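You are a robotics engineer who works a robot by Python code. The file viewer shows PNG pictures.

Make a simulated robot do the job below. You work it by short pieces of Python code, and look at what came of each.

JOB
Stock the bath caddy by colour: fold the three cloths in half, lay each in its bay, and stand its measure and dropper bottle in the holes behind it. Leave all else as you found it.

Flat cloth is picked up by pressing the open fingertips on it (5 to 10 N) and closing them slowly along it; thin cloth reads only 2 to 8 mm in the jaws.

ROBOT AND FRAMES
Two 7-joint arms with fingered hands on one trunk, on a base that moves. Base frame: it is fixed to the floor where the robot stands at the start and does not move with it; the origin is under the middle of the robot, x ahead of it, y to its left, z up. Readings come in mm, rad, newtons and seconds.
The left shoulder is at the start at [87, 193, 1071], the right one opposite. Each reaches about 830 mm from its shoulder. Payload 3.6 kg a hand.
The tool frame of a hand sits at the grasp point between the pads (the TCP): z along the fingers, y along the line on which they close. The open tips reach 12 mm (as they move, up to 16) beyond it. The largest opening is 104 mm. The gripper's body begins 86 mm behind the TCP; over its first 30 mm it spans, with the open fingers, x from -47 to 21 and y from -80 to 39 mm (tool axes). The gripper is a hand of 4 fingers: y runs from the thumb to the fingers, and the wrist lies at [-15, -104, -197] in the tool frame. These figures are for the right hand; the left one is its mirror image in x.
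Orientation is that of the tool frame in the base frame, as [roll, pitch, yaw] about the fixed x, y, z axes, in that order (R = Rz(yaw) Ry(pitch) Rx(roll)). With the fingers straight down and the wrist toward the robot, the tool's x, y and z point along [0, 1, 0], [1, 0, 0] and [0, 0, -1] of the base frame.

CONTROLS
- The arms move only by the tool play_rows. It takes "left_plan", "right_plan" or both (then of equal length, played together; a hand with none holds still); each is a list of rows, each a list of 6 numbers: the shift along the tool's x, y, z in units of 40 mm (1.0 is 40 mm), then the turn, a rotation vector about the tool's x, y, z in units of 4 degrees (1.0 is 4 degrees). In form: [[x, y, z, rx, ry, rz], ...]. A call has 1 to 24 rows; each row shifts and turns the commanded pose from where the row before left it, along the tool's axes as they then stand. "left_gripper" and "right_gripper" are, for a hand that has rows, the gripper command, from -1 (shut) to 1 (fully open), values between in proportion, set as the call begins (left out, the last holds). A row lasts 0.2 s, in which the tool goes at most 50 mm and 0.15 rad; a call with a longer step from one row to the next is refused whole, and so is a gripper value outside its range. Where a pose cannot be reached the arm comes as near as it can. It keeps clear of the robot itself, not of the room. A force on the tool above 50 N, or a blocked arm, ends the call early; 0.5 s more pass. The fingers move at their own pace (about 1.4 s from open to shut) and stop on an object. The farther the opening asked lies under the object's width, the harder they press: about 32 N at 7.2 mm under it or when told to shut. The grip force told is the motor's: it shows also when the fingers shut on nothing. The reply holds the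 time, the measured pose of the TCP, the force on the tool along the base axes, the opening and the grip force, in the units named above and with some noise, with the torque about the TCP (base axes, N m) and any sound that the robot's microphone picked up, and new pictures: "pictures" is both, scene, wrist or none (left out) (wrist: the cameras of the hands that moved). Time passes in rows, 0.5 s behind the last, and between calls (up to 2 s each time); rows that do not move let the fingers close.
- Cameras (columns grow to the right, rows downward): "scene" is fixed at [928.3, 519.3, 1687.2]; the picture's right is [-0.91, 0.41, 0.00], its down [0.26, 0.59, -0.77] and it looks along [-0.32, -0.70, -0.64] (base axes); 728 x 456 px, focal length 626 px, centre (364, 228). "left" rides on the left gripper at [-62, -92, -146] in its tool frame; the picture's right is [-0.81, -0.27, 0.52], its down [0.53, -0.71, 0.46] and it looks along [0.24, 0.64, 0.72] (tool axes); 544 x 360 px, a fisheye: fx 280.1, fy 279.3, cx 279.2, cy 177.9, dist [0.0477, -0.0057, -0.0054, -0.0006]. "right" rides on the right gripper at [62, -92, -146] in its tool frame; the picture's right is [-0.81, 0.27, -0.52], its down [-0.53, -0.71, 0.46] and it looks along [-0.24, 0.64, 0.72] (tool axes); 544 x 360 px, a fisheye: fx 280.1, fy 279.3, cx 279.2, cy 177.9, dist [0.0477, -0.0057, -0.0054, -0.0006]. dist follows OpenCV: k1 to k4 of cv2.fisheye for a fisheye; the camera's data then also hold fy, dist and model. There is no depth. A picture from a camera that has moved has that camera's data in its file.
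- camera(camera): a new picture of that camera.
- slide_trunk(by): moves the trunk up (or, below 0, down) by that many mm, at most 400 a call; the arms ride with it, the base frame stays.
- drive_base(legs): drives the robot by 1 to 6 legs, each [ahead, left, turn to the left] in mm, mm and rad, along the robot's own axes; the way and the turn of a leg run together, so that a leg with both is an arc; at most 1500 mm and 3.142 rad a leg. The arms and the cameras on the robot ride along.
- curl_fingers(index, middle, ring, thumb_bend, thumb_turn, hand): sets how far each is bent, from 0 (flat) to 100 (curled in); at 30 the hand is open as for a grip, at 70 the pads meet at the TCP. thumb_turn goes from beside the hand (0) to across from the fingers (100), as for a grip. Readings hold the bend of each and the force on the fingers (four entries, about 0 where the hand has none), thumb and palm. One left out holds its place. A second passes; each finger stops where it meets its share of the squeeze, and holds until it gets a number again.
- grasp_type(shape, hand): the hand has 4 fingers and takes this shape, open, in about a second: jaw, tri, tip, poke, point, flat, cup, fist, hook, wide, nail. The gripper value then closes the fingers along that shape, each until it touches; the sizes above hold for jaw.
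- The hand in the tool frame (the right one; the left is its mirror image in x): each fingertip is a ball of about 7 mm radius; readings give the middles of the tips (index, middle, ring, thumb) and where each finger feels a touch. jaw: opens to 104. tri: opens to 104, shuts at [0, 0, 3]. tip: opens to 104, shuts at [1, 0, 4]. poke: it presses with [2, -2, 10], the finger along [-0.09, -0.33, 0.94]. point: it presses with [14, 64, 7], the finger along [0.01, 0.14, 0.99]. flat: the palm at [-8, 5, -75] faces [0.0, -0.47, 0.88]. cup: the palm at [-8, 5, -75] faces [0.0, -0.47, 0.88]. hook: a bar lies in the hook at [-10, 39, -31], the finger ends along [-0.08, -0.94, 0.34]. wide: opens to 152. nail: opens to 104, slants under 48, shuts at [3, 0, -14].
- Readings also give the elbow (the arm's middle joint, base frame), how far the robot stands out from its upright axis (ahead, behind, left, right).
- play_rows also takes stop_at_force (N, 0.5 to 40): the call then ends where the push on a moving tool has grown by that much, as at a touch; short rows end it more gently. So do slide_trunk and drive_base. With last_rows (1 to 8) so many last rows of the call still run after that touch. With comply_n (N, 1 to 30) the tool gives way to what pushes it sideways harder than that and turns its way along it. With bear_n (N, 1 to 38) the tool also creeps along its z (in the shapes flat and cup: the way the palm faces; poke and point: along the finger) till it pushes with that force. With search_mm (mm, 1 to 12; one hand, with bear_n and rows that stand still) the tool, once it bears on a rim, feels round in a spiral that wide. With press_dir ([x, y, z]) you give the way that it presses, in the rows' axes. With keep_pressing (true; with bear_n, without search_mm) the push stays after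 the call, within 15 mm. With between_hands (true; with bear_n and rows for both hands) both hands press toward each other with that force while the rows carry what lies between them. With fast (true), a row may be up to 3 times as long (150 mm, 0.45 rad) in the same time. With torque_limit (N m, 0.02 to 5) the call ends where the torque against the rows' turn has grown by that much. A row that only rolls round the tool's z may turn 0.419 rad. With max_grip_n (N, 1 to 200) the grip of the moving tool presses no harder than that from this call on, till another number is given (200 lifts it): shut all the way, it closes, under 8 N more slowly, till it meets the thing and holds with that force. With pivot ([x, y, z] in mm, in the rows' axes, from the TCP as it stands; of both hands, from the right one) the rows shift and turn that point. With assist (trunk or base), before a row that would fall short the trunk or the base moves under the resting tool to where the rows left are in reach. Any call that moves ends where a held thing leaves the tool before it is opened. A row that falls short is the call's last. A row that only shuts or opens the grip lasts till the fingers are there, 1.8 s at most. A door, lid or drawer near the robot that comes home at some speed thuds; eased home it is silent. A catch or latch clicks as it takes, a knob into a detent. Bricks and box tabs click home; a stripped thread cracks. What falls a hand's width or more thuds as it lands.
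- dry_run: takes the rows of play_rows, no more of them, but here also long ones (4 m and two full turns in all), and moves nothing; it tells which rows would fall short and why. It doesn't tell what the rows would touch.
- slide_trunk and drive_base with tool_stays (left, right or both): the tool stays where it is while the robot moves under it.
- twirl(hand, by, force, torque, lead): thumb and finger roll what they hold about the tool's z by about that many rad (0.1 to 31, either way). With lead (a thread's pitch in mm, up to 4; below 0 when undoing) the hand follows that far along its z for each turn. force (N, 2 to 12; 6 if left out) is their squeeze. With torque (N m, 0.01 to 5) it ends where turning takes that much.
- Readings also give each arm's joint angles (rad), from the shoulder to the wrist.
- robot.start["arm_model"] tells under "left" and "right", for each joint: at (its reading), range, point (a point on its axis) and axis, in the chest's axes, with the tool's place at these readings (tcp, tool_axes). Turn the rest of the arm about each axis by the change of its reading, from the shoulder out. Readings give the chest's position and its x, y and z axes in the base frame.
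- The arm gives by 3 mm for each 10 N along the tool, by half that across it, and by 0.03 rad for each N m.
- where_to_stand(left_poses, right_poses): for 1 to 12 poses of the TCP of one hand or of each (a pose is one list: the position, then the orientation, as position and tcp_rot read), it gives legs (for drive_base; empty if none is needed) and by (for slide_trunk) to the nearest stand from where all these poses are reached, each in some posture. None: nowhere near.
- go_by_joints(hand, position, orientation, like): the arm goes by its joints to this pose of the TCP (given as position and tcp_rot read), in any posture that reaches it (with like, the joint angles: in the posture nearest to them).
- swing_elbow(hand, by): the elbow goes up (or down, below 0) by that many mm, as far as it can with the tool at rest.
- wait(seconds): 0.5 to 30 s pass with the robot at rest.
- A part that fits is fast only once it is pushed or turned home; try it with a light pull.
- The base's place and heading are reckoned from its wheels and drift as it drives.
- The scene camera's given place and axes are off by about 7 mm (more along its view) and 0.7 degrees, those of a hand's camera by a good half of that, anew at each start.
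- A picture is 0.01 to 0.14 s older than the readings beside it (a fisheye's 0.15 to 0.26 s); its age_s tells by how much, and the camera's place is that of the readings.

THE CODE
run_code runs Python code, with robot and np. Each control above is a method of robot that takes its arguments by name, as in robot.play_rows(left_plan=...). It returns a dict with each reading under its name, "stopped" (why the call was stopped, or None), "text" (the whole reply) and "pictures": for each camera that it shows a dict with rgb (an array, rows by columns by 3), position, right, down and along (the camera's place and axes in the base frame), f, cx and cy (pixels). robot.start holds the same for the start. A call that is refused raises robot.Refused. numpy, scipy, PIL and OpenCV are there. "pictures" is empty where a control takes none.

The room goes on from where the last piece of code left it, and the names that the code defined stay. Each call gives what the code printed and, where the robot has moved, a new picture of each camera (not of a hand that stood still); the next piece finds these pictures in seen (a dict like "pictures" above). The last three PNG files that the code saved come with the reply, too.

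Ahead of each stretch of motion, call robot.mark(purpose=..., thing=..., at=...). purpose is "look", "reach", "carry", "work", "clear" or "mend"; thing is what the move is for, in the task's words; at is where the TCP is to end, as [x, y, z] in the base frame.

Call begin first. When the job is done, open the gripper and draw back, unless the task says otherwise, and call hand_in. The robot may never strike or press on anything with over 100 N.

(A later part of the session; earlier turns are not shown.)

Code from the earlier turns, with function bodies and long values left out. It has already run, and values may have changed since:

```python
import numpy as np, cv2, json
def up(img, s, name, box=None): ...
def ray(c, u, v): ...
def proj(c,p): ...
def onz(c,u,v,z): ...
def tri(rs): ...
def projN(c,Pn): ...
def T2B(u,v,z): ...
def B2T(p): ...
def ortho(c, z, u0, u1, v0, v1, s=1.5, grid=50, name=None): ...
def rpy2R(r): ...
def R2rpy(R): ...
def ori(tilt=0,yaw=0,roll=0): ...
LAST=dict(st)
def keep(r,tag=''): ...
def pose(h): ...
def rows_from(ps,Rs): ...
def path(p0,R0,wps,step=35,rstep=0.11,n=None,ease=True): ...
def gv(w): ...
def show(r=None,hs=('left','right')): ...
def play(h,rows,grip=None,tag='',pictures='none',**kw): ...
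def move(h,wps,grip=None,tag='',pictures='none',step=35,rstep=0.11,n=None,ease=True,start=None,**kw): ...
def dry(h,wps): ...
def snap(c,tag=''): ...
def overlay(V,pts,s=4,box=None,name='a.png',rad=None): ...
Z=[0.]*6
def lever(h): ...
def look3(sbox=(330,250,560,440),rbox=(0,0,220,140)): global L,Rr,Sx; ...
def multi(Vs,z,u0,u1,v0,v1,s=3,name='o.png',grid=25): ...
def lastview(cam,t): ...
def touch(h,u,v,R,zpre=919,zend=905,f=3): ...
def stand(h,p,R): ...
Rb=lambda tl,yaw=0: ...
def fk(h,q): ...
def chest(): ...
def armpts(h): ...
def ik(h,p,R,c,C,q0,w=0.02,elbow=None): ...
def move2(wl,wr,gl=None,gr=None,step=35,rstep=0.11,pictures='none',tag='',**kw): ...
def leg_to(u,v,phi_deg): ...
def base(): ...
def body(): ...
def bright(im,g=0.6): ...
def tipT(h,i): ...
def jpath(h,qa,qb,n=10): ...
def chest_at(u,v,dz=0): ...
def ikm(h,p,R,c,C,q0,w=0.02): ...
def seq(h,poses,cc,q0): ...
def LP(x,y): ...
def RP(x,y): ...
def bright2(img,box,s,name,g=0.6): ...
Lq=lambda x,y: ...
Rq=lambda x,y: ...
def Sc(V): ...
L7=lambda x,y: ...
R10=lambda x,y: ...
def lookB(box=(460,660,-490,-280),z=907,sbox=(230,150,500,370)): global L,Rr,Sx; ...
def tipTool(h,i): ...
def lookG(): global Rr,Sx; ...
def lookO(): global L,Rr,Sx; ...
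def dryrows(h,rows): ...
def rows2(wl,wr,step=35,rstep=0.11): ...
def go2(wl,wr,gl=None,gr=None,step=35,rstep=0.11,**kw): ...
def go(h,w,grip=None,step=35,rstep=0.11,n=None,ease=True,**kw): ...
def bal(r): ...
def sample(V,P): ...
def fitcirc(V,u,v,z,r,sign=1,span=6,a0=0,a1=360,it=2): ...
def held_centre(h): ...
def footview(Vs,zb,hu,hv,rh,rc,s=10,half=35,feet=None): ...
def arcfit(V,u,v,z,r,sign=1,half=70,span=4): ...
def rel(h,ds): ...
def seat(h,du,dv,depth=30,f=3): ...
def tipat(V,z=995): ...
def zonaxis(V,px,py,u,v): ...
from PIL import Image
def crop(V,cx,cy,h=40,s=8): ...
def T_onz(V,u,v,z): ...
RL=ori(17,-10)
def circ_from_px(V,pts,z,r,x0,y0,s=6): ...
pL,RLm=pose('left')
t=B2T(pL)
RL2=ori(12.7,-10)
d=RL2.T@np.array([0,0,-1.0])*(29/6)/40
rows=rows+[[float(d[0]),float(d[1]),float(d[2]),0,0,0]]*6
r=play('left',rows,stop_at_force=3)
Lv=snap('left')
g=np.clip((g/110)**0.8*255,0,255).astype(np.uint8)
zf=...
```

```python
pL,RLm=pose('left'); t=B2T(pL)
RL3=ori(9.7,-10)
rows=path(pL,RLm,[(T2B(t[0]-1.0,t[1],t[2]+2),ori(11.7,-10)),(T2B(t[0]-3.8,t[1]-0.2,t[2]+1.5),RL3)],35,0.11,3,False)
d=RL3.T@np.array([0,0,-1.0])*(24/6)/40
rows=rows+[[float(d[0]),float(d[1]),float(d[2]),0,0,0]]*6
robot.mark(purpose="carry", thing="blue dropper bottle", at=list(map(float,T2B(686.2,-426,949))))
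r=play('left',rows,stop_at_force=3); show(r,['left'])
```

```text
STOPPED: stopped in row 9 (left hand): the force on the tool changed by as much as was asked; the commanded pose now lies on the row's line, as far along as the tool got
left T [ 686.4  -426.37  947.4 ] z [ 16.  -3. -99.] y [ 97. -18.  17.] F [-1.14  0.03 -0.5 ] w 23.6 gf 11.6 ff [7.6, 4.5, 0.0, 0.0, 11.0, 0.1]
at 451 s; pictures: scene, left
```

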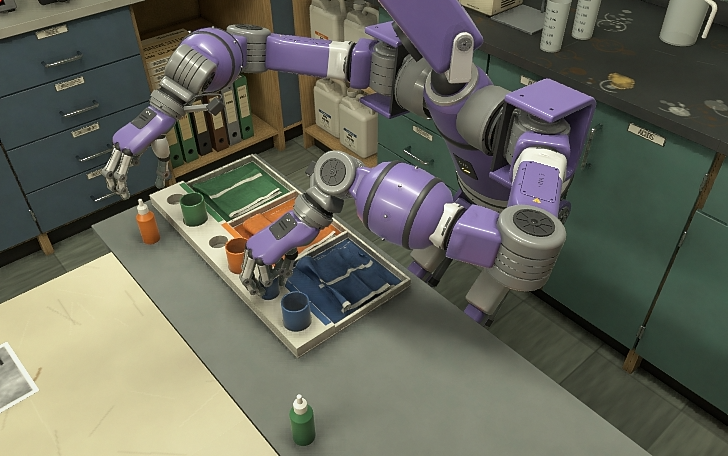

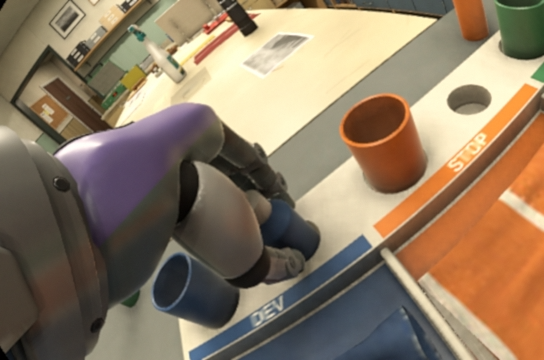

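```python
for tl in (2,5,8):
    RO=ori(tl,10)
    print(tl,'R',dry('right',[(T2B(761.5,-712,1000),RO),(T2B(761.5,-712,946),RO),(T2B(761.5,-712,1030),RO),(T2B(684,-596,1030),RO),(T2B(684,-596,948),RO)]))
    RGp=ori(tl,0); RGh=ori(tl,-35)
    t=B2T(pose('left')[0])
    print(tl,'L',dry('left',[(T2B(t[0],t[1],1000),RL3),(T2B(792.5,-187,1020),RGp),(T2B(792.5,-187,946),RGp),(T2B(792.5,-187,1030),RGp)]))
print(robot.where_to_stand(left_poses=[list(map(float,T2B(685,-760,950)))+list(map(float,__import__('scipy.spatial.transform',fromlist=['Rotation']).Rotation.from_matrix(ori(4,-35)).as_euler('xyz')))])['text'])
```

```text
2 R every row is in reach
right fingertips at the last pose, as now bent (base frame): [[852.0, -353.0, 946.0], [860.0, -368.0, 946.0], [828.0, -402.0, 1004.0], [792.0, -392.0, 945.0]]
2 L every row is in reach
left fingertips at the last pose, as now bent (base frame): [[829.0, 43.0, 1028.0], [824.0, 60.0, 1028.0], [798.0, 69.0, 1096.0], [789.0, 40.0, 1027.0]]
5 R every row is in reach
right fingertips at the last pose, as now bent (base frame): [[852.0, -353.0, 948.0], [860.0, -368.0, 948.0], [825.0, -404.0, 1003.0], [793.0, -392.0, 943.0]]
5 L every row is in reach
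left fingertips at the last pose, as now bent (base frame): [[830.0, 43.0, 1029.0], [824.0, 60.0, 1029.0], [795.0, 68.0, 1096.0], [789.0, 40.0, 1026.0]]
8 R every row is in reach
right fingertips at the last pose, as now bent (base frame): [[852.0, -353.0, 950.0], [860.0, -368.0, 950.0], [823.0, -405.0, 1003.0], [793.0, -392.0, 941.0]]
8 L every row is in reach
left fingertips at the last pose, as now bent (base frame): [[830.0, 43.0, 1029.0], [825.0, 60.0, 1029.0], [792.0, 67.0, 1095.0], [789.0, 40.0, 1025.0]]
legs: [[75.0, -75.0, 0.0]]
by: 0.0
at 451 s; pictures: scene
```

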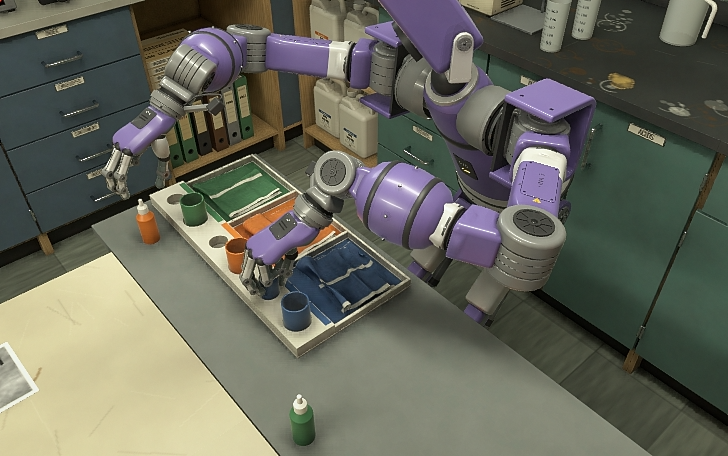

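```python
from scipy.spatial.transform import Rotation as Rot_
def P6(u,v,z,R): return list(map(float,T2B(u,v,z)))+list(map(float,Rot_.from_matrix(R).as_euler('xyz')))
for tl in (4,8,12,16):
    for yw in (-25,-35,-45,-60):
        t=robot.where_to_stand(left_poses=[P6(685,-760,948,ori(tl,yw)),P6(685,-760,1000,ori(tl,yw))])['text']
        print(tl,yw,t.replace('\n',' '))
```

```text
4 -25 legs: [[75.0, -75.0, 0.0]] by: 0.0
4 -35 legs: [[75.0, -75.0, 0.0]] by: 0.0
4 -45 legs: [[75.0, -75.0, 0.0]] by: 0.0
4 -60 legs: [[75.0, -75.0, 0.0]] by: 0.0
8 -25 legs: [[75.0, -75.0, 0.0]] by: 0.0
8 -35 legs: [[75.0, -75.0, 0.0]] by: 0.0
8 -45 legs: [[75.0, -75.0, 0.0]] by: 0.0
8 -60 legs: [[75.0, -75.0, 0.0]] by: 0.0
12 -25 legs: [[75.0, -75.0, 0.0]] by: 0.0
12 -35 legs: [[75.0, -75.0, 0.0]] by: 0.0
12 -45 legs: [[75.0, -75.0, 0.0]] by: 0.0
12 -60 legs: [[75.0, -75.0, 0.0]] by: 0.0
16 -25 legs: [[75.0, -75.0, 0.0]] by: 0.0
16 -35 legs: [[75.0, 0.0, 0.0]] by: 0.0
16 -45 legs: [[75.0, 0.0, 0.0]] by: 0.0
16 -60 legs: [[75.0, -75.0, 0.0]] by: 0.0
at 451 s; pictures: scene
```

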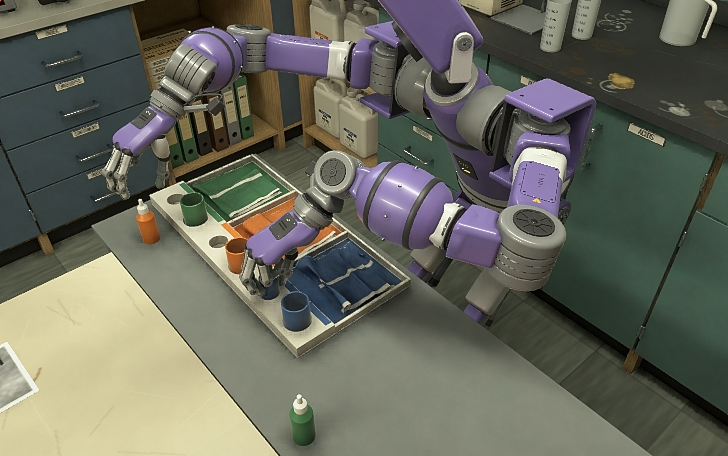

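```python
def dry2(wl,wr):
    def rws(h,w):
        p,R=pose(h); out=[]
        for q,S in w:
            d=R.T@(q-p)/40; rv=Rot_.from_matrix(R.T@S).as_rotvec()/np.radians(4)
            out.append([*map(float,d),*map(float,rv)]); p,R=q,S
        return out
    return robot.dry_run(left_plan=rws('left',wl),right_plan=rws('right',wr))['text']
t=B2T(pose('left')[0])
RPARK=ori(5,-5)
for tl,yw in [(4,-35),(4,-45),(8,-35),(8,-45),(12,-40),(16,-38)]:
    RGp=ori(tl,0); RGh=ori(tl,yw)
    wl=[(T2B(t[0],t[1],1000),RL3),(T2B(792.5,-187,1020),RGp),(T2B(792.5,-187,946),RGp),(T2B(792.5,-187,1035),RGp),(T2B(720,-500,1040),ori(tl,yw*.6)),(T2B(685,-760,1035),RGh),(T2B(685,-760,980),RGh),(T2B(685,-760,946),RGh)]
    wr=[(T2B(700,-800,1050),RPARK),(T2B(600,-980,1050),RPARK)]+[(T2B(560,-1000,1050),RPARK)]*6
    print(tl,yw,dry2(wl,wr).split('fingertips')[0][:500])
    seq('left',[('hover',*wl[5]),('seat',*wl[7])],chest(),LAST['left_joint angles'])
```

```text
4 -35 left hand would fall short: row 6 (row 6: the arm would meet the robot's body; short by 8.0 mm and 0.0 rad; the last pose is in reach with the trunk moved by 50.0 mm; with assist the robot looks for a place from which the rows are in reach)
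left 
hover      [2.49, -0.39, -1.51, 0.68, 1.46, -1.13, 0.54] err 0.0 el [ 445. -442. 1163.] min margin 0.01 j2
seat       [2.32, -0.33, -1.57, 0.87, 1.28, -1.04, 0.7] err 0.0 el [ 466. -423. 1116.] min margin 0.07 j2
4 -45 every row is in reach
left 
hover      [2.49, -0.37, -1.52, 0.65, 1.61, -1.08, 0.3] err 0.0 el [ 448. -436. 1162.] min margin 0.03 j2
seat       [2.32, -0.3, -1.57, 0.85, 1.41, -0.97, 0.45] err 0.0 el [ 469. -415. 1114.] min margin 0.10 j2
8 -35 every row is in reach
left 
hover      [2.48, -0.32, -1.52, 0.85, 1.38, -1.08, 0.66] err 0.0 el [ 456. -420. 1163.] min margin 0.08 j2
seat       [2.3, -0.27, -1.57, 1.0, 1.16, -1.01, 0.81] err 0.0 el [ 473. -407. 1112.] min margin 0.13 j2
8 -45 every row is in reach
left 
hover      [2.48, -0.29, -1.53, 0.83, 1.53, -1.0, 0.42] err 0.0 el [ 460. -411. 1162.] min margin 0.11 j2
seat       [2.3, -0.24, -1.57, 0.98, 1.31, -0.92, 0.56] err 0.0 el [ 477. -397. 1111.] min margin 0.16 j2
12 -40 every row is in reach
left 
hover      [2.47, -0.24, -1.54, 0.98, 1.36, -0.98, 0.66] err 0.0 el [ 466. -396. 1162.] min margin 0.16 j2
seat       [2.28, -0.2, -1.57, 1.1, 1.11, -0.93, 0.79] err 0.0 el [ 481. -387. 1106.] min margin 0.20 j2
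16 -38 every row is in reach
left 
hover      [2.47, -0.2, -1.56, 1.09, 1.23, -0.95, 0.82] err 0.0 el [ 470. -384. 1161.] min margin 0.21 j2
seat       [2.26, -0.17, -1.57, 1.19, 0.96, -0.93, 0.94] err 0.0 el [ 484. -377. 1099.] min margin 0.23 j2
at 451 s; pictures: scene
```

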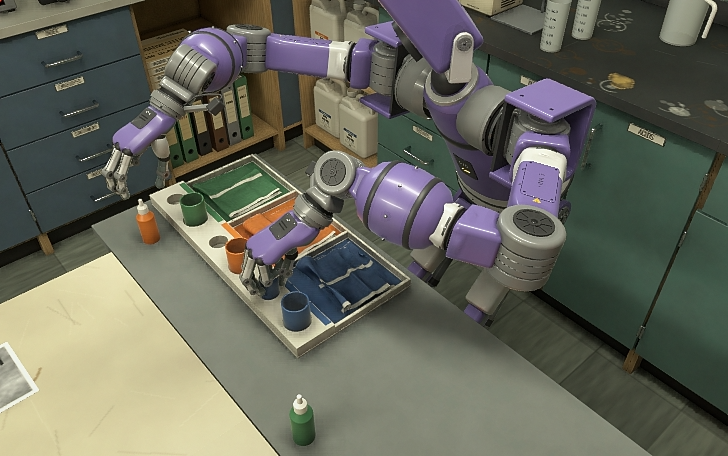

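```python
t=B2T(pose('left')[0])
robot.mark(purpose="clear", thing="blue dropper bottle", at=list(map(float,T2B(t[0],t[1],1005))))
r=play('left',[Z],grip=gv(56),max_grip_n=200); show(r,['left'])
t=B2T(pose('left')[0])
RO=ori(4,10); RGp=ori(10,0)
wl=[(T2B(t[0],t[1],1003),RL3),(T2B(703,-385,1030),ori(10,-8)),(T2B(772,-220,1034),ori(10,-1)),(T2B(790,-187,1016),RGp)]
wr=[(T2B(761.5,-712,1003),RO),(T2B(761.5,-712,946),RO)]
robot.mark(purpose="reach", thing="orange dropper bottle", at=list(map(float,T2B(761.5,-712,946))))
r=go2(wl,wr,step=28)
show(r,['left','right'])
```

```text
left T [ 686.58 -426.11  947.9 ] z [ 16.  -3. -99.] y [ 97. -18.  17.] F [-0.57  0.17 -0.1 ] w 55.0 gf 0.0 ff [0.0, 0.0, 0.0, 0.0, 0.0, 0.0]
left T [ 787.83 -186.24 1014.3 ] z [ 17.   0. -98.] y [98.  0. 17.] F [-0.21 -0.35 -0.1 ] w 56.2 gf 0.0 ff [0.0, 0.1, 0.1, 0.0, 0.1, 0.0]
right T [ 759.2  -711.76  947.3 ] z [   7.    1. -100.] y [98. 18.  7.] F [ 0.16 -0.15 -0.8 ] w 55.6 gf 0.1 ff [0.0, 0.0, 0.1, 0.1, 0.1, 0.0]
at 455 s; pictures: scene, right, left
```

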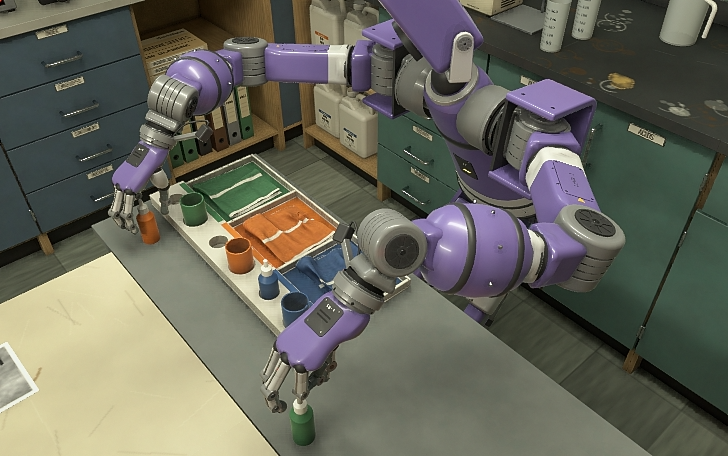

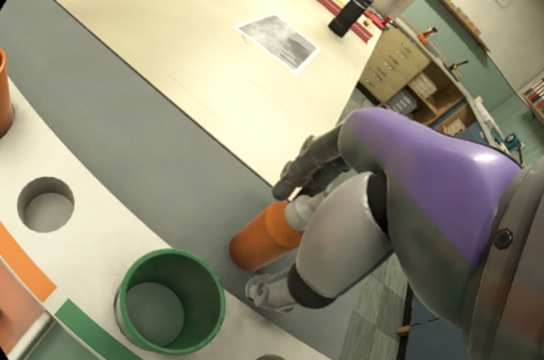

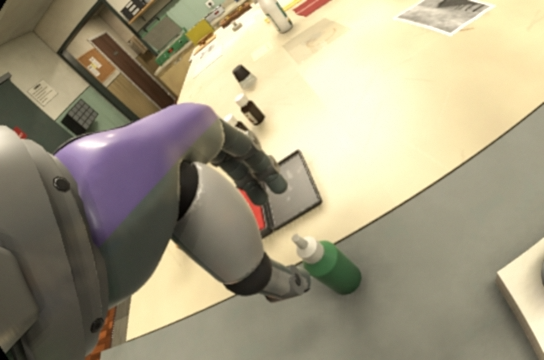

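```python
Lv=snap('left'); Rv=snap('right'); Sx=snap('scene'); SV=Sc(Sx)
print('orange R',arcfit(Rv,759,-711,901,15))
print('green L',arcfit(Lv,791.5,-187,901,15))
print('os R',fitcirc(Rv,680,-594,925,17.3))
print('R tips',[np.round(tipT('right',i),1) for i in (0,1,3)], B2T(pose('right')[0]))
print('L tips',[np.round(tipT('left',i),1) for i in (0,1,3)], B2T(pose('left')[0]))
# where do the fingertips project in the pictures
Image.fromarray(Rv['rgb'][150:330,200:380]).resize((900,900),Image.BICUBIC).save('a.png')
Image.fromarray(Lv['rgb'][150:330,220:400]).resize((900,900),Image.BICUBIC).save('b.png')
print(LAST['chest position'], LAST['robot x, y, heading'])
```

```text
orange R [ 759.74 -711.36    0.13   35.     35.  ]
green L [ 790.55 -187.45    0.08   35.     35.  ]
os R [ 680.5  -593.3    17.53    0.     72.  ]
R tips [array([ 792.4, -697.5,  946.3]), array([ 795.3, -714.3,  945.5]), array([ 723.7, -718.2,  941. ])] [ 759.2  -711.76  947.3 ]
L tips [array([ 823.4, -195.5, 1016.3]), array([ 823.2, -176.9, 1016.4]), array([ 752.8, -186.6, 1004.9])] [ 787.83 -186.24 1014.3 ]
[299.4, -419.9, 1083.2] [230.3, -439.0, 0.293]
at 455 s; pictures: a.png, b.png
```

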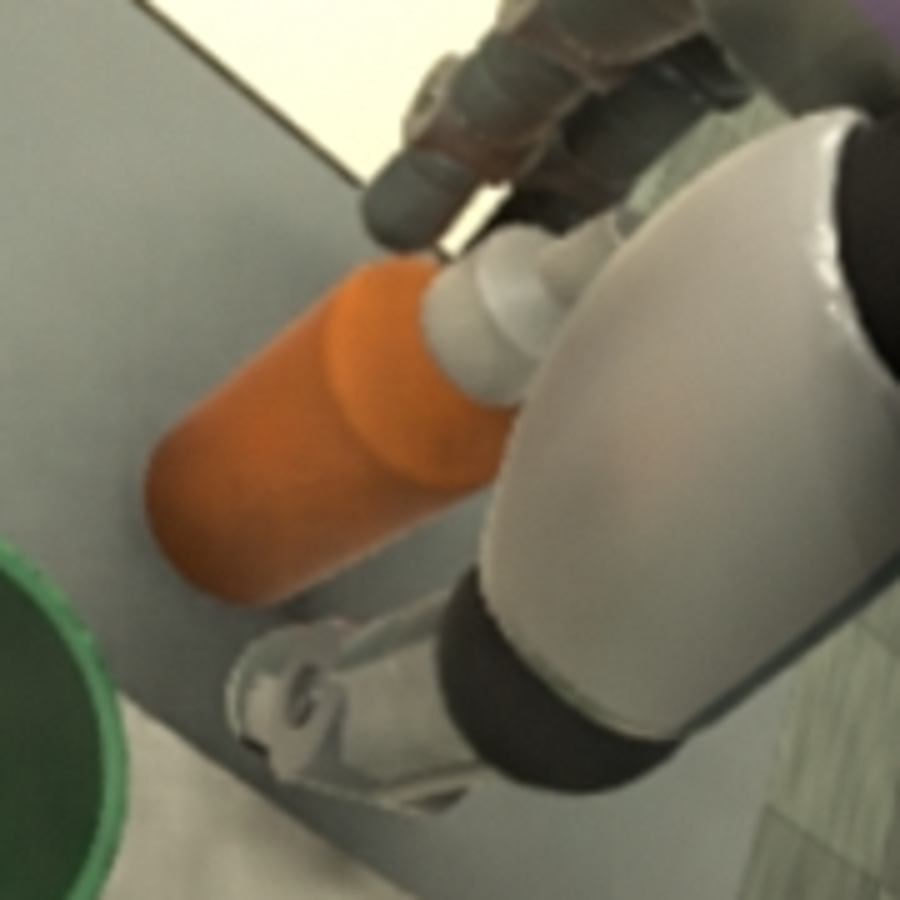

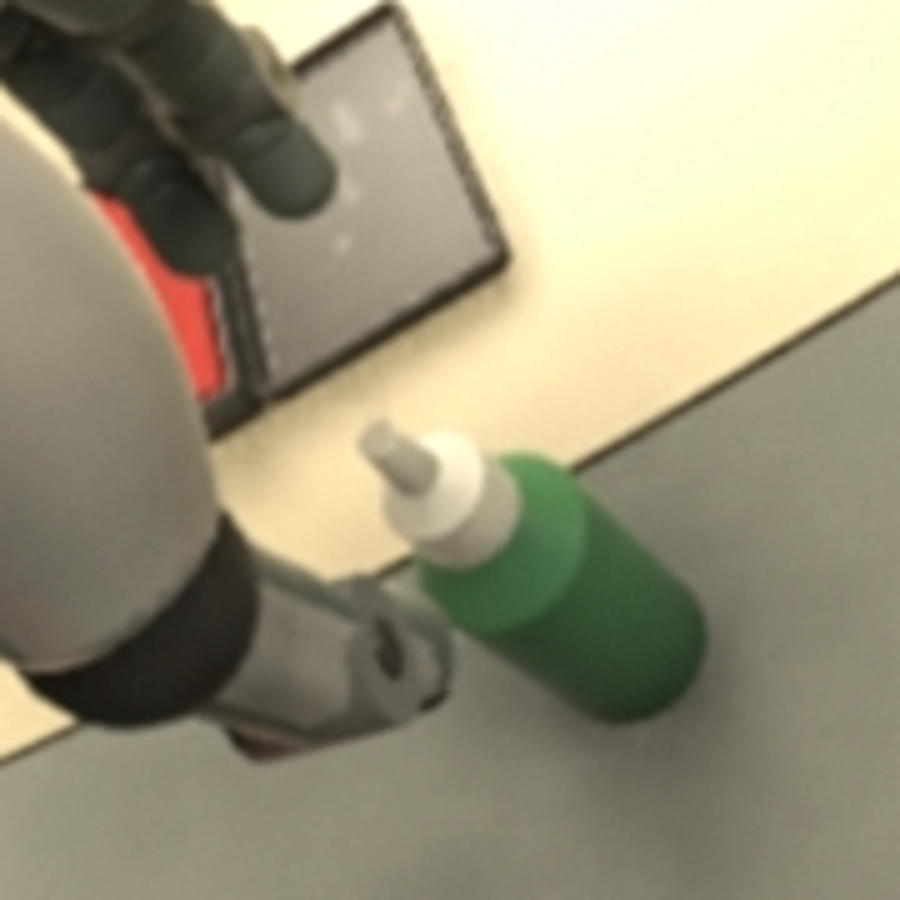

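```python
a=path(*pose('left'),[(T2B(791.5,-187.3,1000),RGp),(T2B(791.5,-187.3,946),RGp)],35,0.11,7,True)
b=rel('right',[(2.0,0,-0.7),(1.0,0,-0.4)])+[Z]*5
print(len(a),len(b))
robot.mark(purpose="reach", thing="orange and green dropper bottles", at=list(map(float,T2B(791.5,-187.3,946))))
r=keep(robot.play_rows(left_plan=a,right_plan=b,right_gripper=-1,max_grip_n=14))
show(r,['left','right'])
print('R tips',[np.round(tipT('right',i),1) for i in (0,1,3)])
print('L tips',[np.round(tipT('left',i),1) for i in (0,1,3)])
```

```text
7 7
left T [ 792.47 -188.87  947.4 ] z [ 17.   0. -98.] y [98. -0. 17.] F [ 0.26 -0.18  0.  ] w 56.2 gf 0.0 ff [0.0, 0.1, 0.0, 0.0, 0.0, 0.0]
right T [ 762.65 -712.79  946.2 ] z [   6.    1. -100.] y [98. 18.  7.] F [ 0.11  0.38 -0.4 ] w 25.1 gf 10.9 ff [4.9, 3.2, 0.1, 0.0, 8.9, 0.1]
R tips [array([ 779.2, -701.3,  943.6]), array([ 781.8, -717.9,  945.1]), array([ 742.4, -716.4,  941.4])]
L tips [array([ 828.1, -198.2,  949.4]), array([ 827.9, -179.6,  949.5]), array([ 757.5, -189.2,  938. ])]
at 457 s; pictures: scene, right, left
```

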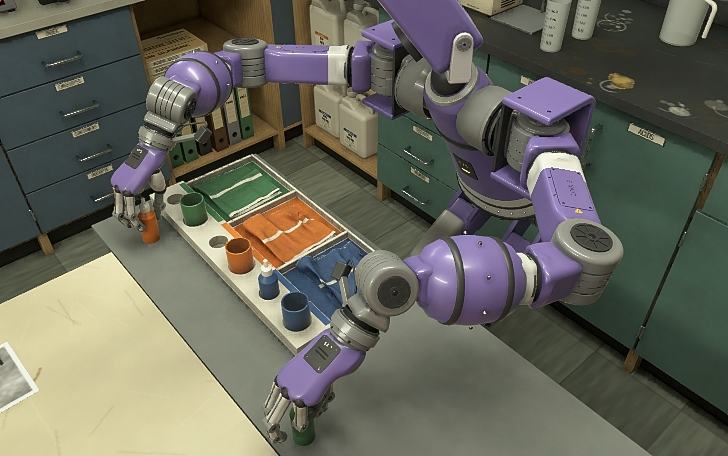

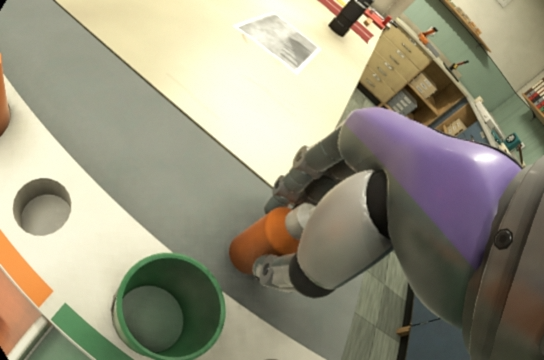

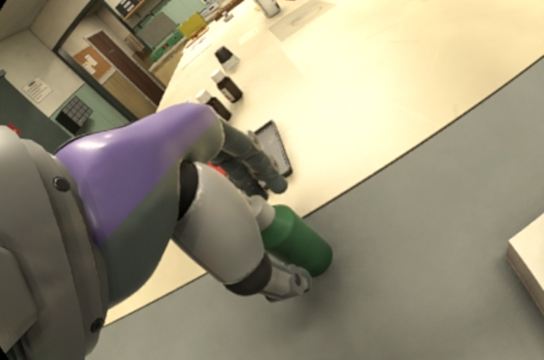

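```python
Lv=snap('left'); Rv=snap('right')
gl_=arcfit(Lv,791,-187,901,15); print('green L',gl_, 'orange R',arcfit(Rv,759,-711,901,15), 'os R',fitcirc(Rv,680,-594,925,17.3))
tl_=B2T(pose('left')[0])
du=np.clip(gl_[0]+1-tl_[0],-2,2); dv=np.clip(gl_[1]-tl_[1],-2,2); print(du,dv)
wr=[(T2B(762,-709,976),RO),(T2B(748,-650,993),RO),(T2B(706,-604,991),RO),(T2B(683.6,-594.3,977),RO)]
b=path(*pose('right'),wr,25,0.11,None,True)
a=rel('left',[(du*.7,dv*.7,-0.8),(du*.3,dv*.3,-0.4)]); a=a+[Z]*(len(b)-2)
print(len(b), robot.dry_run(left_plan=a,right_plan=b)['text'][:40])
robot.mark(purpose="carry", thing="orange dropper bottle", at=list(map(float,T2B(683.6,-594.3,977))))
r=keep(robot.play_rows(left_plan=a,right_plan=b,left_gripper=-1,max_grip_n=14))
show(r,['left','right'])
```

```text
green L [ 791.56 -189.29    0.07   28.     35.  ] orange R [ 758.41 -712.75    0.1    35.     35.  ] os R [ 679.1  -593.62   17.65    0.02   72.  ]
0.09016604987482424 -0.4189268335115628
10 every row is in reach
left fingertips at
left T [ 793.59 -189.31  944.9 ] z [ 17.  -0. -98.] y [98. -0. 17.] F [-0.32 -0.01 -1.2 ] w 23.3 gf 14.1 ff [7.1, 7.1, 0.0, 0.1, 13.5, 0.1]
right T [ 684.76 -592.52  974.8 ] z [   7.    1. -100.] y [98. 17.  7.] F [ 0.05  0.51 -0.5 ] w 23.0 gf 14.3 ff [7.3, 7.1, 0.0, 0.1, 13.4, 0.1]
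at 460 s; pictures: scene, right, left
```

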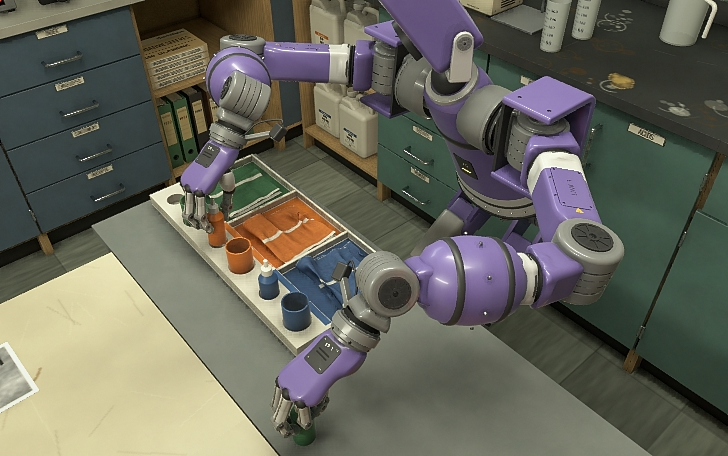

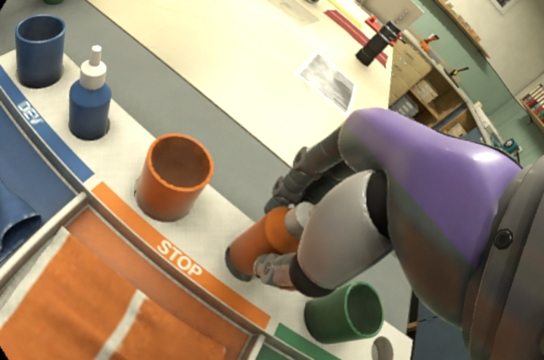

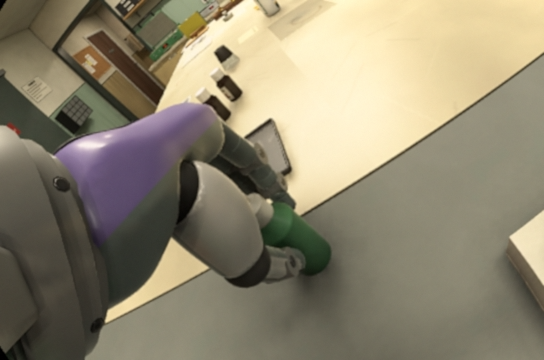

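```python
Rv=snap('right')
zf=B2T(pose('right')[0])[2]-45.2
print('zf',zf,'foot',arcfit(Rv,681,-593,zf,15))
Image.fromarray(Rv['rgb'][170:320,190:340]).resize((900,900),Image.BICUBIC).save('a.png')
footview([Rv],zf,680,-594,17.3,15)
```

```text
zf 929.5999999999999 foot [ 681.18 -594.13    0.12   31.     35.  ]
hole [ 679.9  -595.81   17.46    0.12   36.  ]
at 460 s; pictures: a.png, o.png
```

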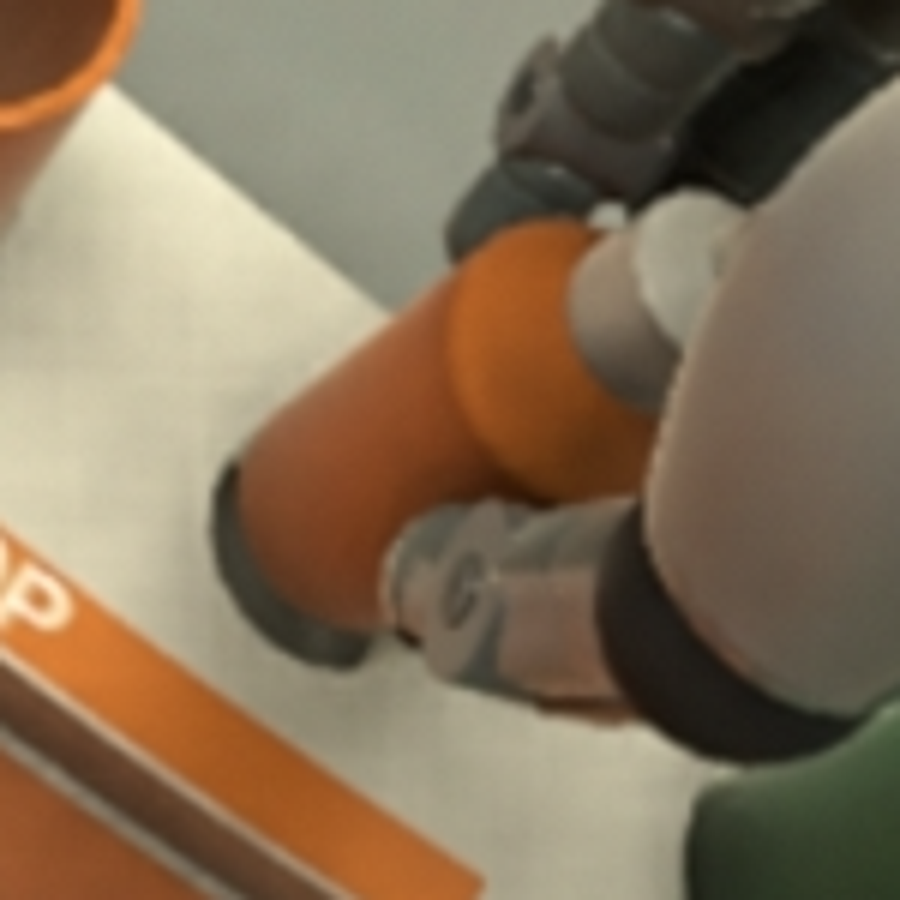

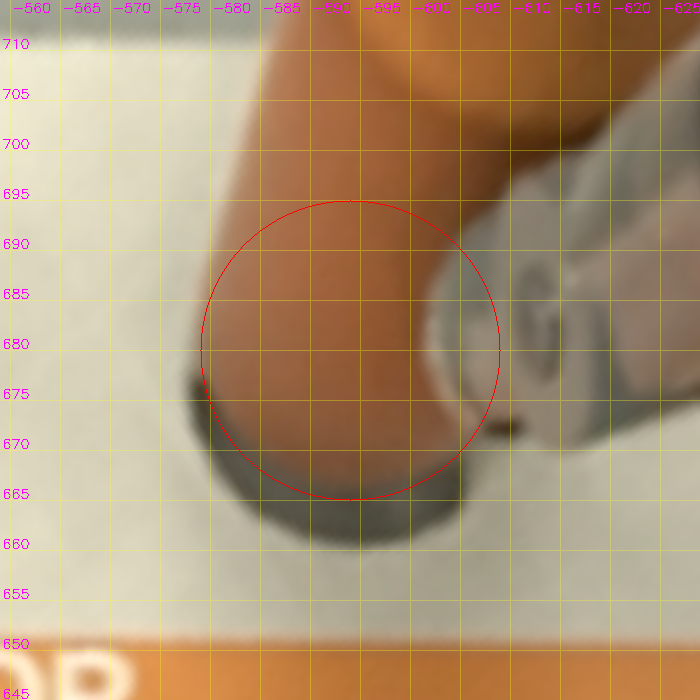

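```python
print('shoulder',circ_from_px(Rv,[(458,275),(450,340),(470,420),(520,480),(500,232)],zf+55,15,190,170))
robot.mark(purpose="carry", thing="orange dropper bottle", at=list(map(float,T2B(683,-594.2,949))))
r=seat('right',-1.7,-1.7,depth=29)
```

```text
shoulder (array([ 679.4, -592.8]), array([ 0.02, -0.62,  0.06,  0.57,  0.6 ]))
STOPPED: stopped in row 8 (right hand): the force on the tool changed by as much as was asked; the commanded pose now lies on the row's line, as far along as the tool got
right T [ 681.82 -596.45  951.1 ] z [   7.    1. -100.] y [98. 17.  7.] F [-0.27 -0.55 -1.1 ] w 23.2 gf 14.4 ff [7.9, 7.0, 0.0, 0.0, 13.7, 0.1]
at 462 s; pictures: scene, right
```

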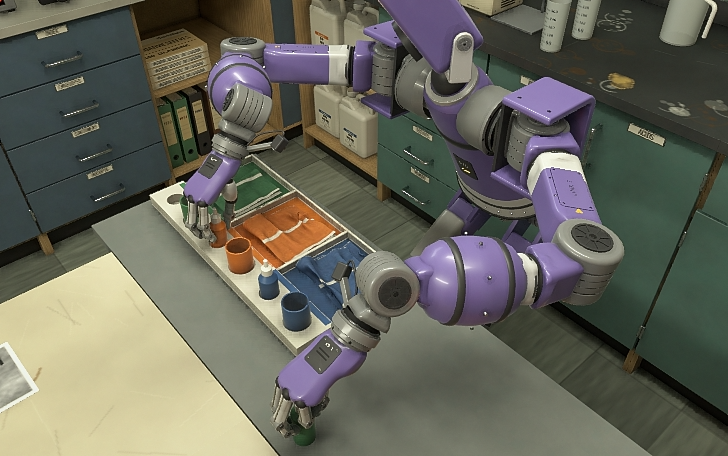

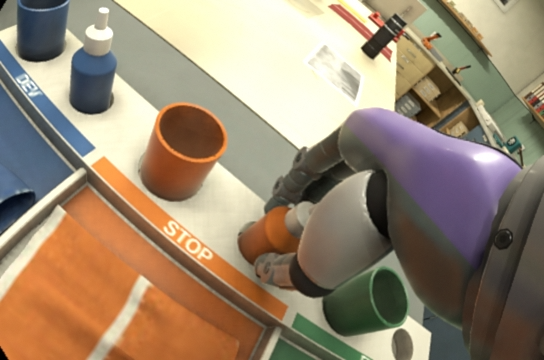

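```python
Sx=snap('scene'); SV=Sc(Sx)
for nm,px,z in [('cab foot1',(47,250),0),('cab foot2',(172,190),0),('shelf foot',(285,148),0),('table corner',(92,227),901),('table corner2',(250,155),901)]:
    print(nm,np.round(B2T(onz(SV,*px,z))))
tr=B2T(pose('right')[0]); tl_=B2T(pose('left')[0])
RGh=ori(10,-43)
wl=[(T2B(tl_[0],tl_[1],985),RGp),(T2B(778,-260,1028),ori(10,-5)),(T2B(745,-500,1038),ori(10,-25)),(T2B(722,-690,1034),ori(10,-40)),(T2B(690,-755,1016),RGh),(T2B(685.3,-759.5,977),RGh)]
wr=[(T2B(tr[0],tr[1],1005),RO),(T2B(672,-640,1040),ori(4,8)),(T2B(620,-850,1055),ori(4,0)),(T2B(540,-960,1060),ori(4,-5))]
a,b=rows2(wl,wr,step=38); print(len(a)); print(robot.dry_run(left_plan=a,right_plan=b)['text'][:300])
# distance between the hands along the way
def integ(h,rows):
    p,R=pose(h); out=[]
    for x in rows:
        p=p+R@np.array(x[:3])*40; R=R@Rot_.from_rotvec(np.radians(4)*np.array(x[3:])).as_matrix(); out.append(B2T(p))
    return np.array(out)
A=integ('left',a); Bq=integ('right',b)
print(np.c_[np.round(A),np.round(Bq),np.round(np.linalg.norm(A-Bq,axis=1))])
```

```text
cab foot1 [  786. -2014.     0.]
cab foot2 [  213. -2052.     0.]
shelf foot [ -375. -2003.     0.]
table corner [ 835. -823.  901.]
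table corner2 [ 462. -836.  901.]
20
every row is in reach
left fingertips at the last pose, as now bent (base frame): [[883.0, -547.0, 976.0], [890.0, -532.0, 976.0], [870.0, -503.0, 1042.0], [852.0, -522.0, 971.0]]
right fingertips at the last pose, as now bent (base frame): [[808.0, -751.0, 1057.0], [812.0, -769.0, 1057.0], [788.0, 
[[ 794. -189.  960.  682. -596.  961.  422.]
 [ 794. -189.  985.  682. -596.  982.  422.]
 [ 789. -211. 1010.  682. -596. 1005.  400.]
 [ 780. -251. 1026.  679. -609. 1025.  373.]
 [ 774. -285. 1030.  673. -634. 1039.  364.]
 [ 768. -320. 1033.  668. -657. 1043.  351.]
 [ 763. -357. 1035.  663. -680. 1045.  339.]
 [ 758. -394. 1036.  658. -705. 1048.  327.]
 [ 754. -432. 1037.  653. -731. 1049.  316.]
 [ 749. -469. 1038.  647. -757. 1051.  305.]
 [ 744. -506. 1038.  641. -783. 1052.  296.]
 [ 740. -544. 1038.  634. -808. 1053.  286.]
 [ 737. -581. 1037.  626. -833. 1054.  275.]
 [ 733. -618. 1037.  618. -855. 1055.  264.]
 [ 728. -655. 1035.  607. -877. 1056.  255.]
 [ 722. -690. 1034.  593. -898. 1057.  247.]
 [ 706. -729. 1029.  577. -919. 1058.  232.]
 [ 690. -755. 1016.  560. -939. 1059.  229.]
 [ 686. -759.  993.  546. -953. 1060.  249.]
 [ 685. -759.  977.  540. -960. 1060.  261.]]
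at 462 s; pictures: scene
```

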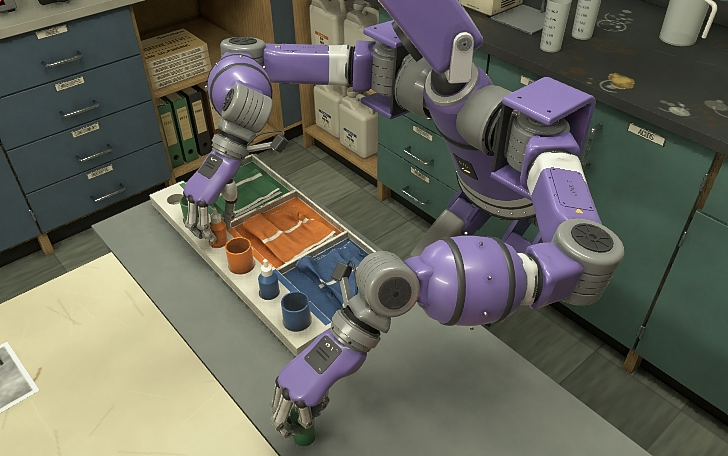

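```python
tr=B2T(pose('right')[0])
robot.mark(purpose="clear", thing="orange dropper bottle", at=list(map(float,T2B(520,-1000,1060))))
r=play('right',[Z],grip=gv(56),max_grip_n=200); show(r,['right'])
tr=B2T(pose('right')[0])
wr=[(T2B(tr[0],tr[1],1007),RO),(T2B(672,-640,1042),ori(4,8)),(T2B(615,-870,1055),ori(4,0)),(T2B(520,-1000,1060),ori(4,-5))]
robot.mark(purpose="carry", thing="green dropper bottle", at=list(map(float,T2B(685.3,-759.5,977))))
r=go2(wl,wr,step=36)
show(r,['left','right'])
```

```text
right T [ 681.85 -596.35  951.1 ] z [   7.    1. -100.] y [98. 17.  7.] F [-0.51  0.05  0.1 ] w 56.7 gf 0.1 ff [0.0, 0.0, 0.0, 0.1, 0.0, 0.1]
left T [ 681.72 -760.24  978.3 ] z [ 13. -12. -99.] y [ 72. -68.  17.] F [ 0.16 -0.15  0.1 ] w 21.9 gf 13.9 ff [6.6, 6.0, 0.0, 0.0, 12.6, 0.0]
right T [ 522.81 -997.53 1060.6 ] z [   8.   -1. -100.] y [99. -8.  8.] F [-0.35  0.21  0.1 ] w 57.2 gf 0.0 ff [0.0, 0.0, 0.0, 0.1, 0.0, 0.0]
at 468 s; pictures: scene, right, left
```

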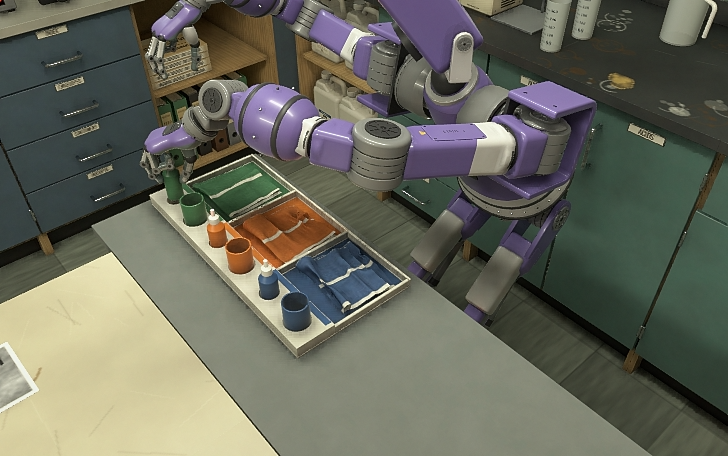

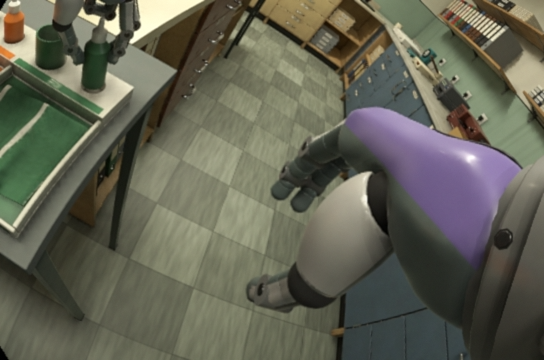

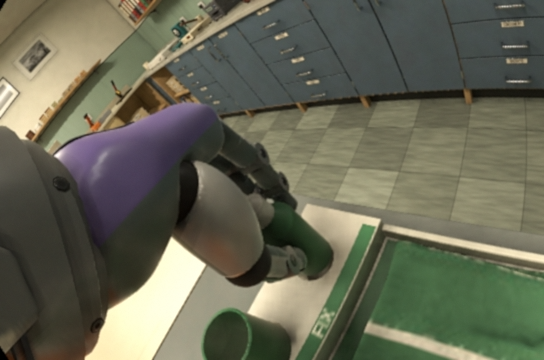

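```python
Lv=snap('left'); Rv=snap('right'); Sx=snap('scene'); SV=Sc(Sx)
zf=B2T(pose('left')[0])[2]-43.9
print(B2T(pose('left')[0]),'zf',zf,'foot',arcfit(Lv,682,-761,zf,15))
g=Lv['rgb'][170:320,230:380].astype(float)
g=np.clip((g/150)**0.8*255,0,255).astype(np.uint8)
Image.fromarray(g).resize((900,900),Image.BICUBIC).save('a.png')
g=Rv['rgb'][10:110,45:145].astype(float)
g=np.clip((g/200)**0.8*255,0,255).astype(np.uint8)
Image.fromarray(g).resize((900,900),Image.BICUBIC).save('b.png')
footview([Lv],zf,684,-760,17.3,15)
print('R hole',fitcirc(Rv,680,-762,925,17.3),'R foot',arcfit(Rv,680,-762,zf,15))
print('S hole',fitcirc(SV,683,-762,925,17.3),'S foot',arcfit(SV,683,-762,zf,15))
```

```text
[ 681.72 -760.24  978.3 ] zf 934.4 foot [ 680.23 -760.99    0.35   33.     35.  ]
hole [ 685.87 -760.72   18.      0.22   39.  ]
R hole [ 679.28 -759.61   17.24    0.2    43.  ] R foot [ 676.88 -761.32    0.29   31.     35.  ]
S hole [ 682.01 -765.27   15.6     0.38   28.  ] S foot [ 680.79 -762.31    1.37   10.     35.  ]
at 468 s; pictures: a.png, b.png, o.png
```

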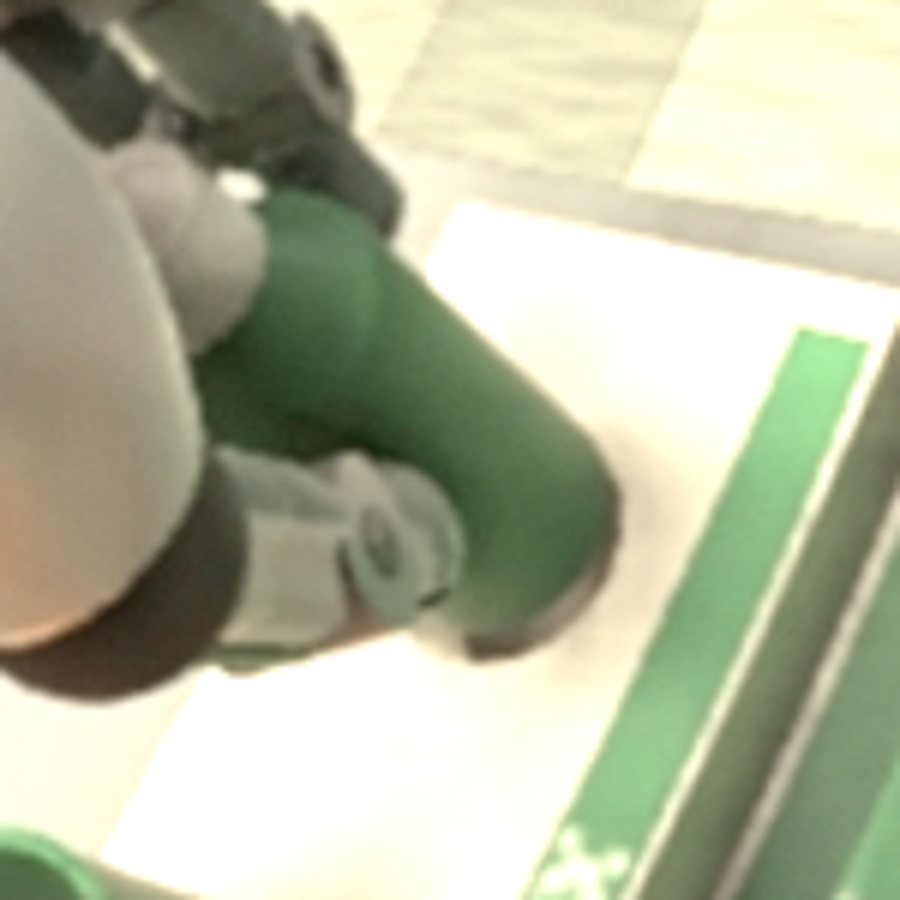

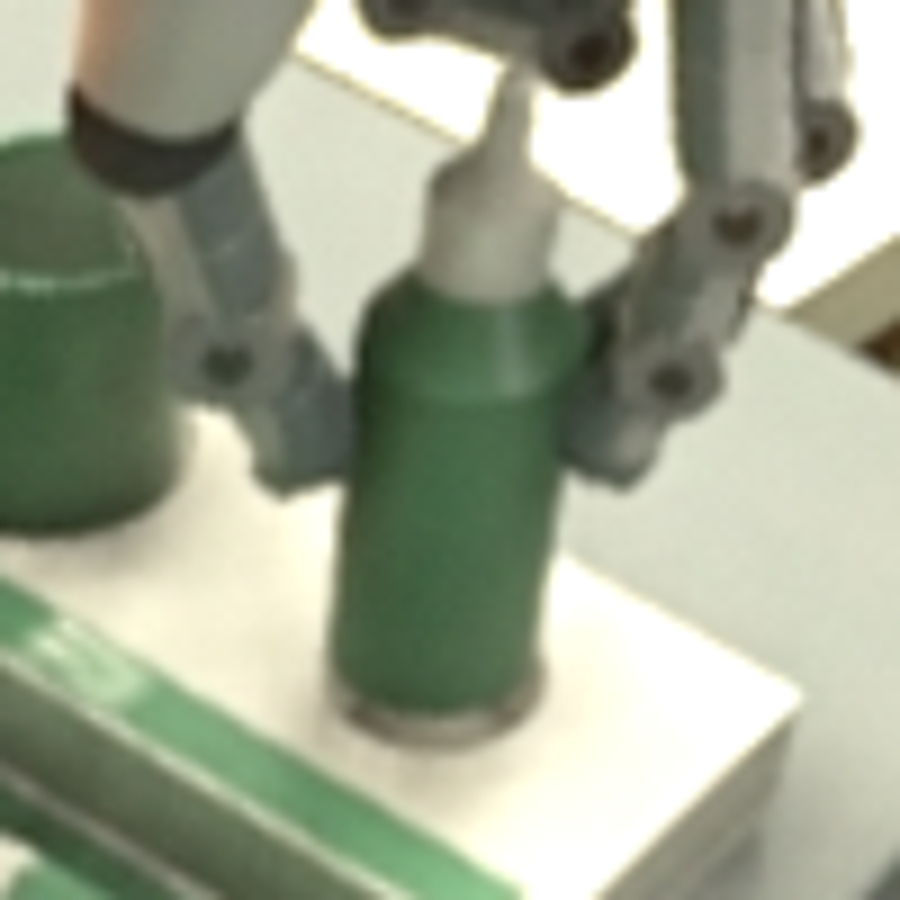

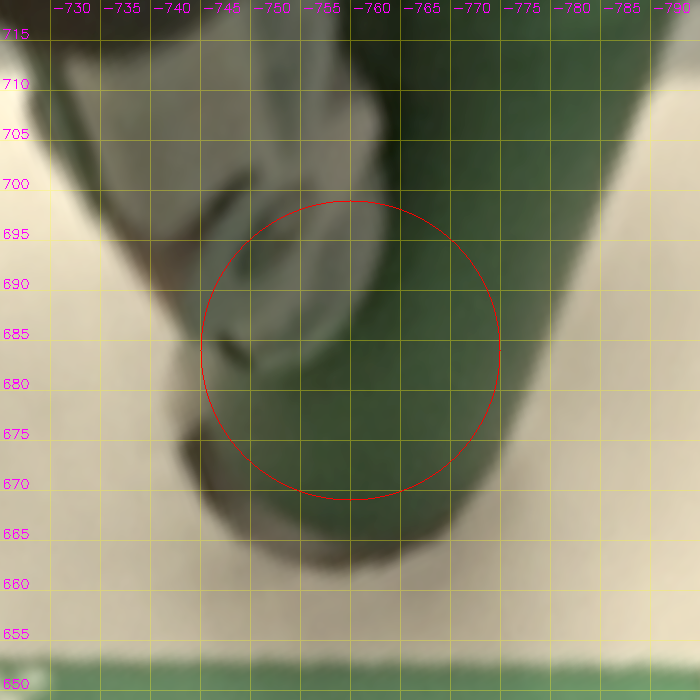

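```python
print('shoulder',circ_from_px(Lv,[(380,250),(383,300),(362,360),(320,410),(265,438)],zf+55,15,230,170))
robot.mark(purpose="carry", thing="green dropper bottle", at=list(map(float,T2B(686,-759.6,948))))
r=play('left',rel('left',[(3.0,0.5,-2.5),(1.4,0.2,-2.5)])); show(r,['left'])
Lv=snap('left'); Rv=snap('right')
zf=B2T(pose('left')[0])[2]-43.9
print('zf',zf,'foot',arcfit(Lv,684.5,-760.5,zf,15))
footview([Lv],zf,685.5,-760.5,17.3,15)
print('R hole',fitcirc(Rv,680,-760,925,17.3),'R foot',arcfit(Rv,680,-760,zf,15))
g=Rv['rgb'][10:110,45:145].astype(float)
g=np.clip((g/200)**0.8*255,0,255).astype(np.uint8)
Image.fromarray(g).resize((900,900),Image.BICUBIC).save('b.png')
```

```text
shoulder (array([ 679.1, -761.7]), array([-0.26, -0.04,  0.26,  0.23, -0.41]))
left T [ 686.9  -758.97  972.8 ] z [ 13. -12. -99.] y [ 72. -68.  17.] F [ 0.04 -0.22  0.  ] w 21.9 gf 14.4 ff [6.5, 6.0, 0.1, 0.1, 12.6, 0.1]
zf 928.9 foot [ 685.62 -758.31    0.23   32.     35.  ]
hole [ 684.9  -758.66   16.8     0.16   37.  ]
R hole [ 680.61 -758.92   17.      0.22   45.  ] R foot [ 681.59 -758.84    0.27   33.     35.  ]
at 469 s; pictures: scene, left, o.png, b.png
```

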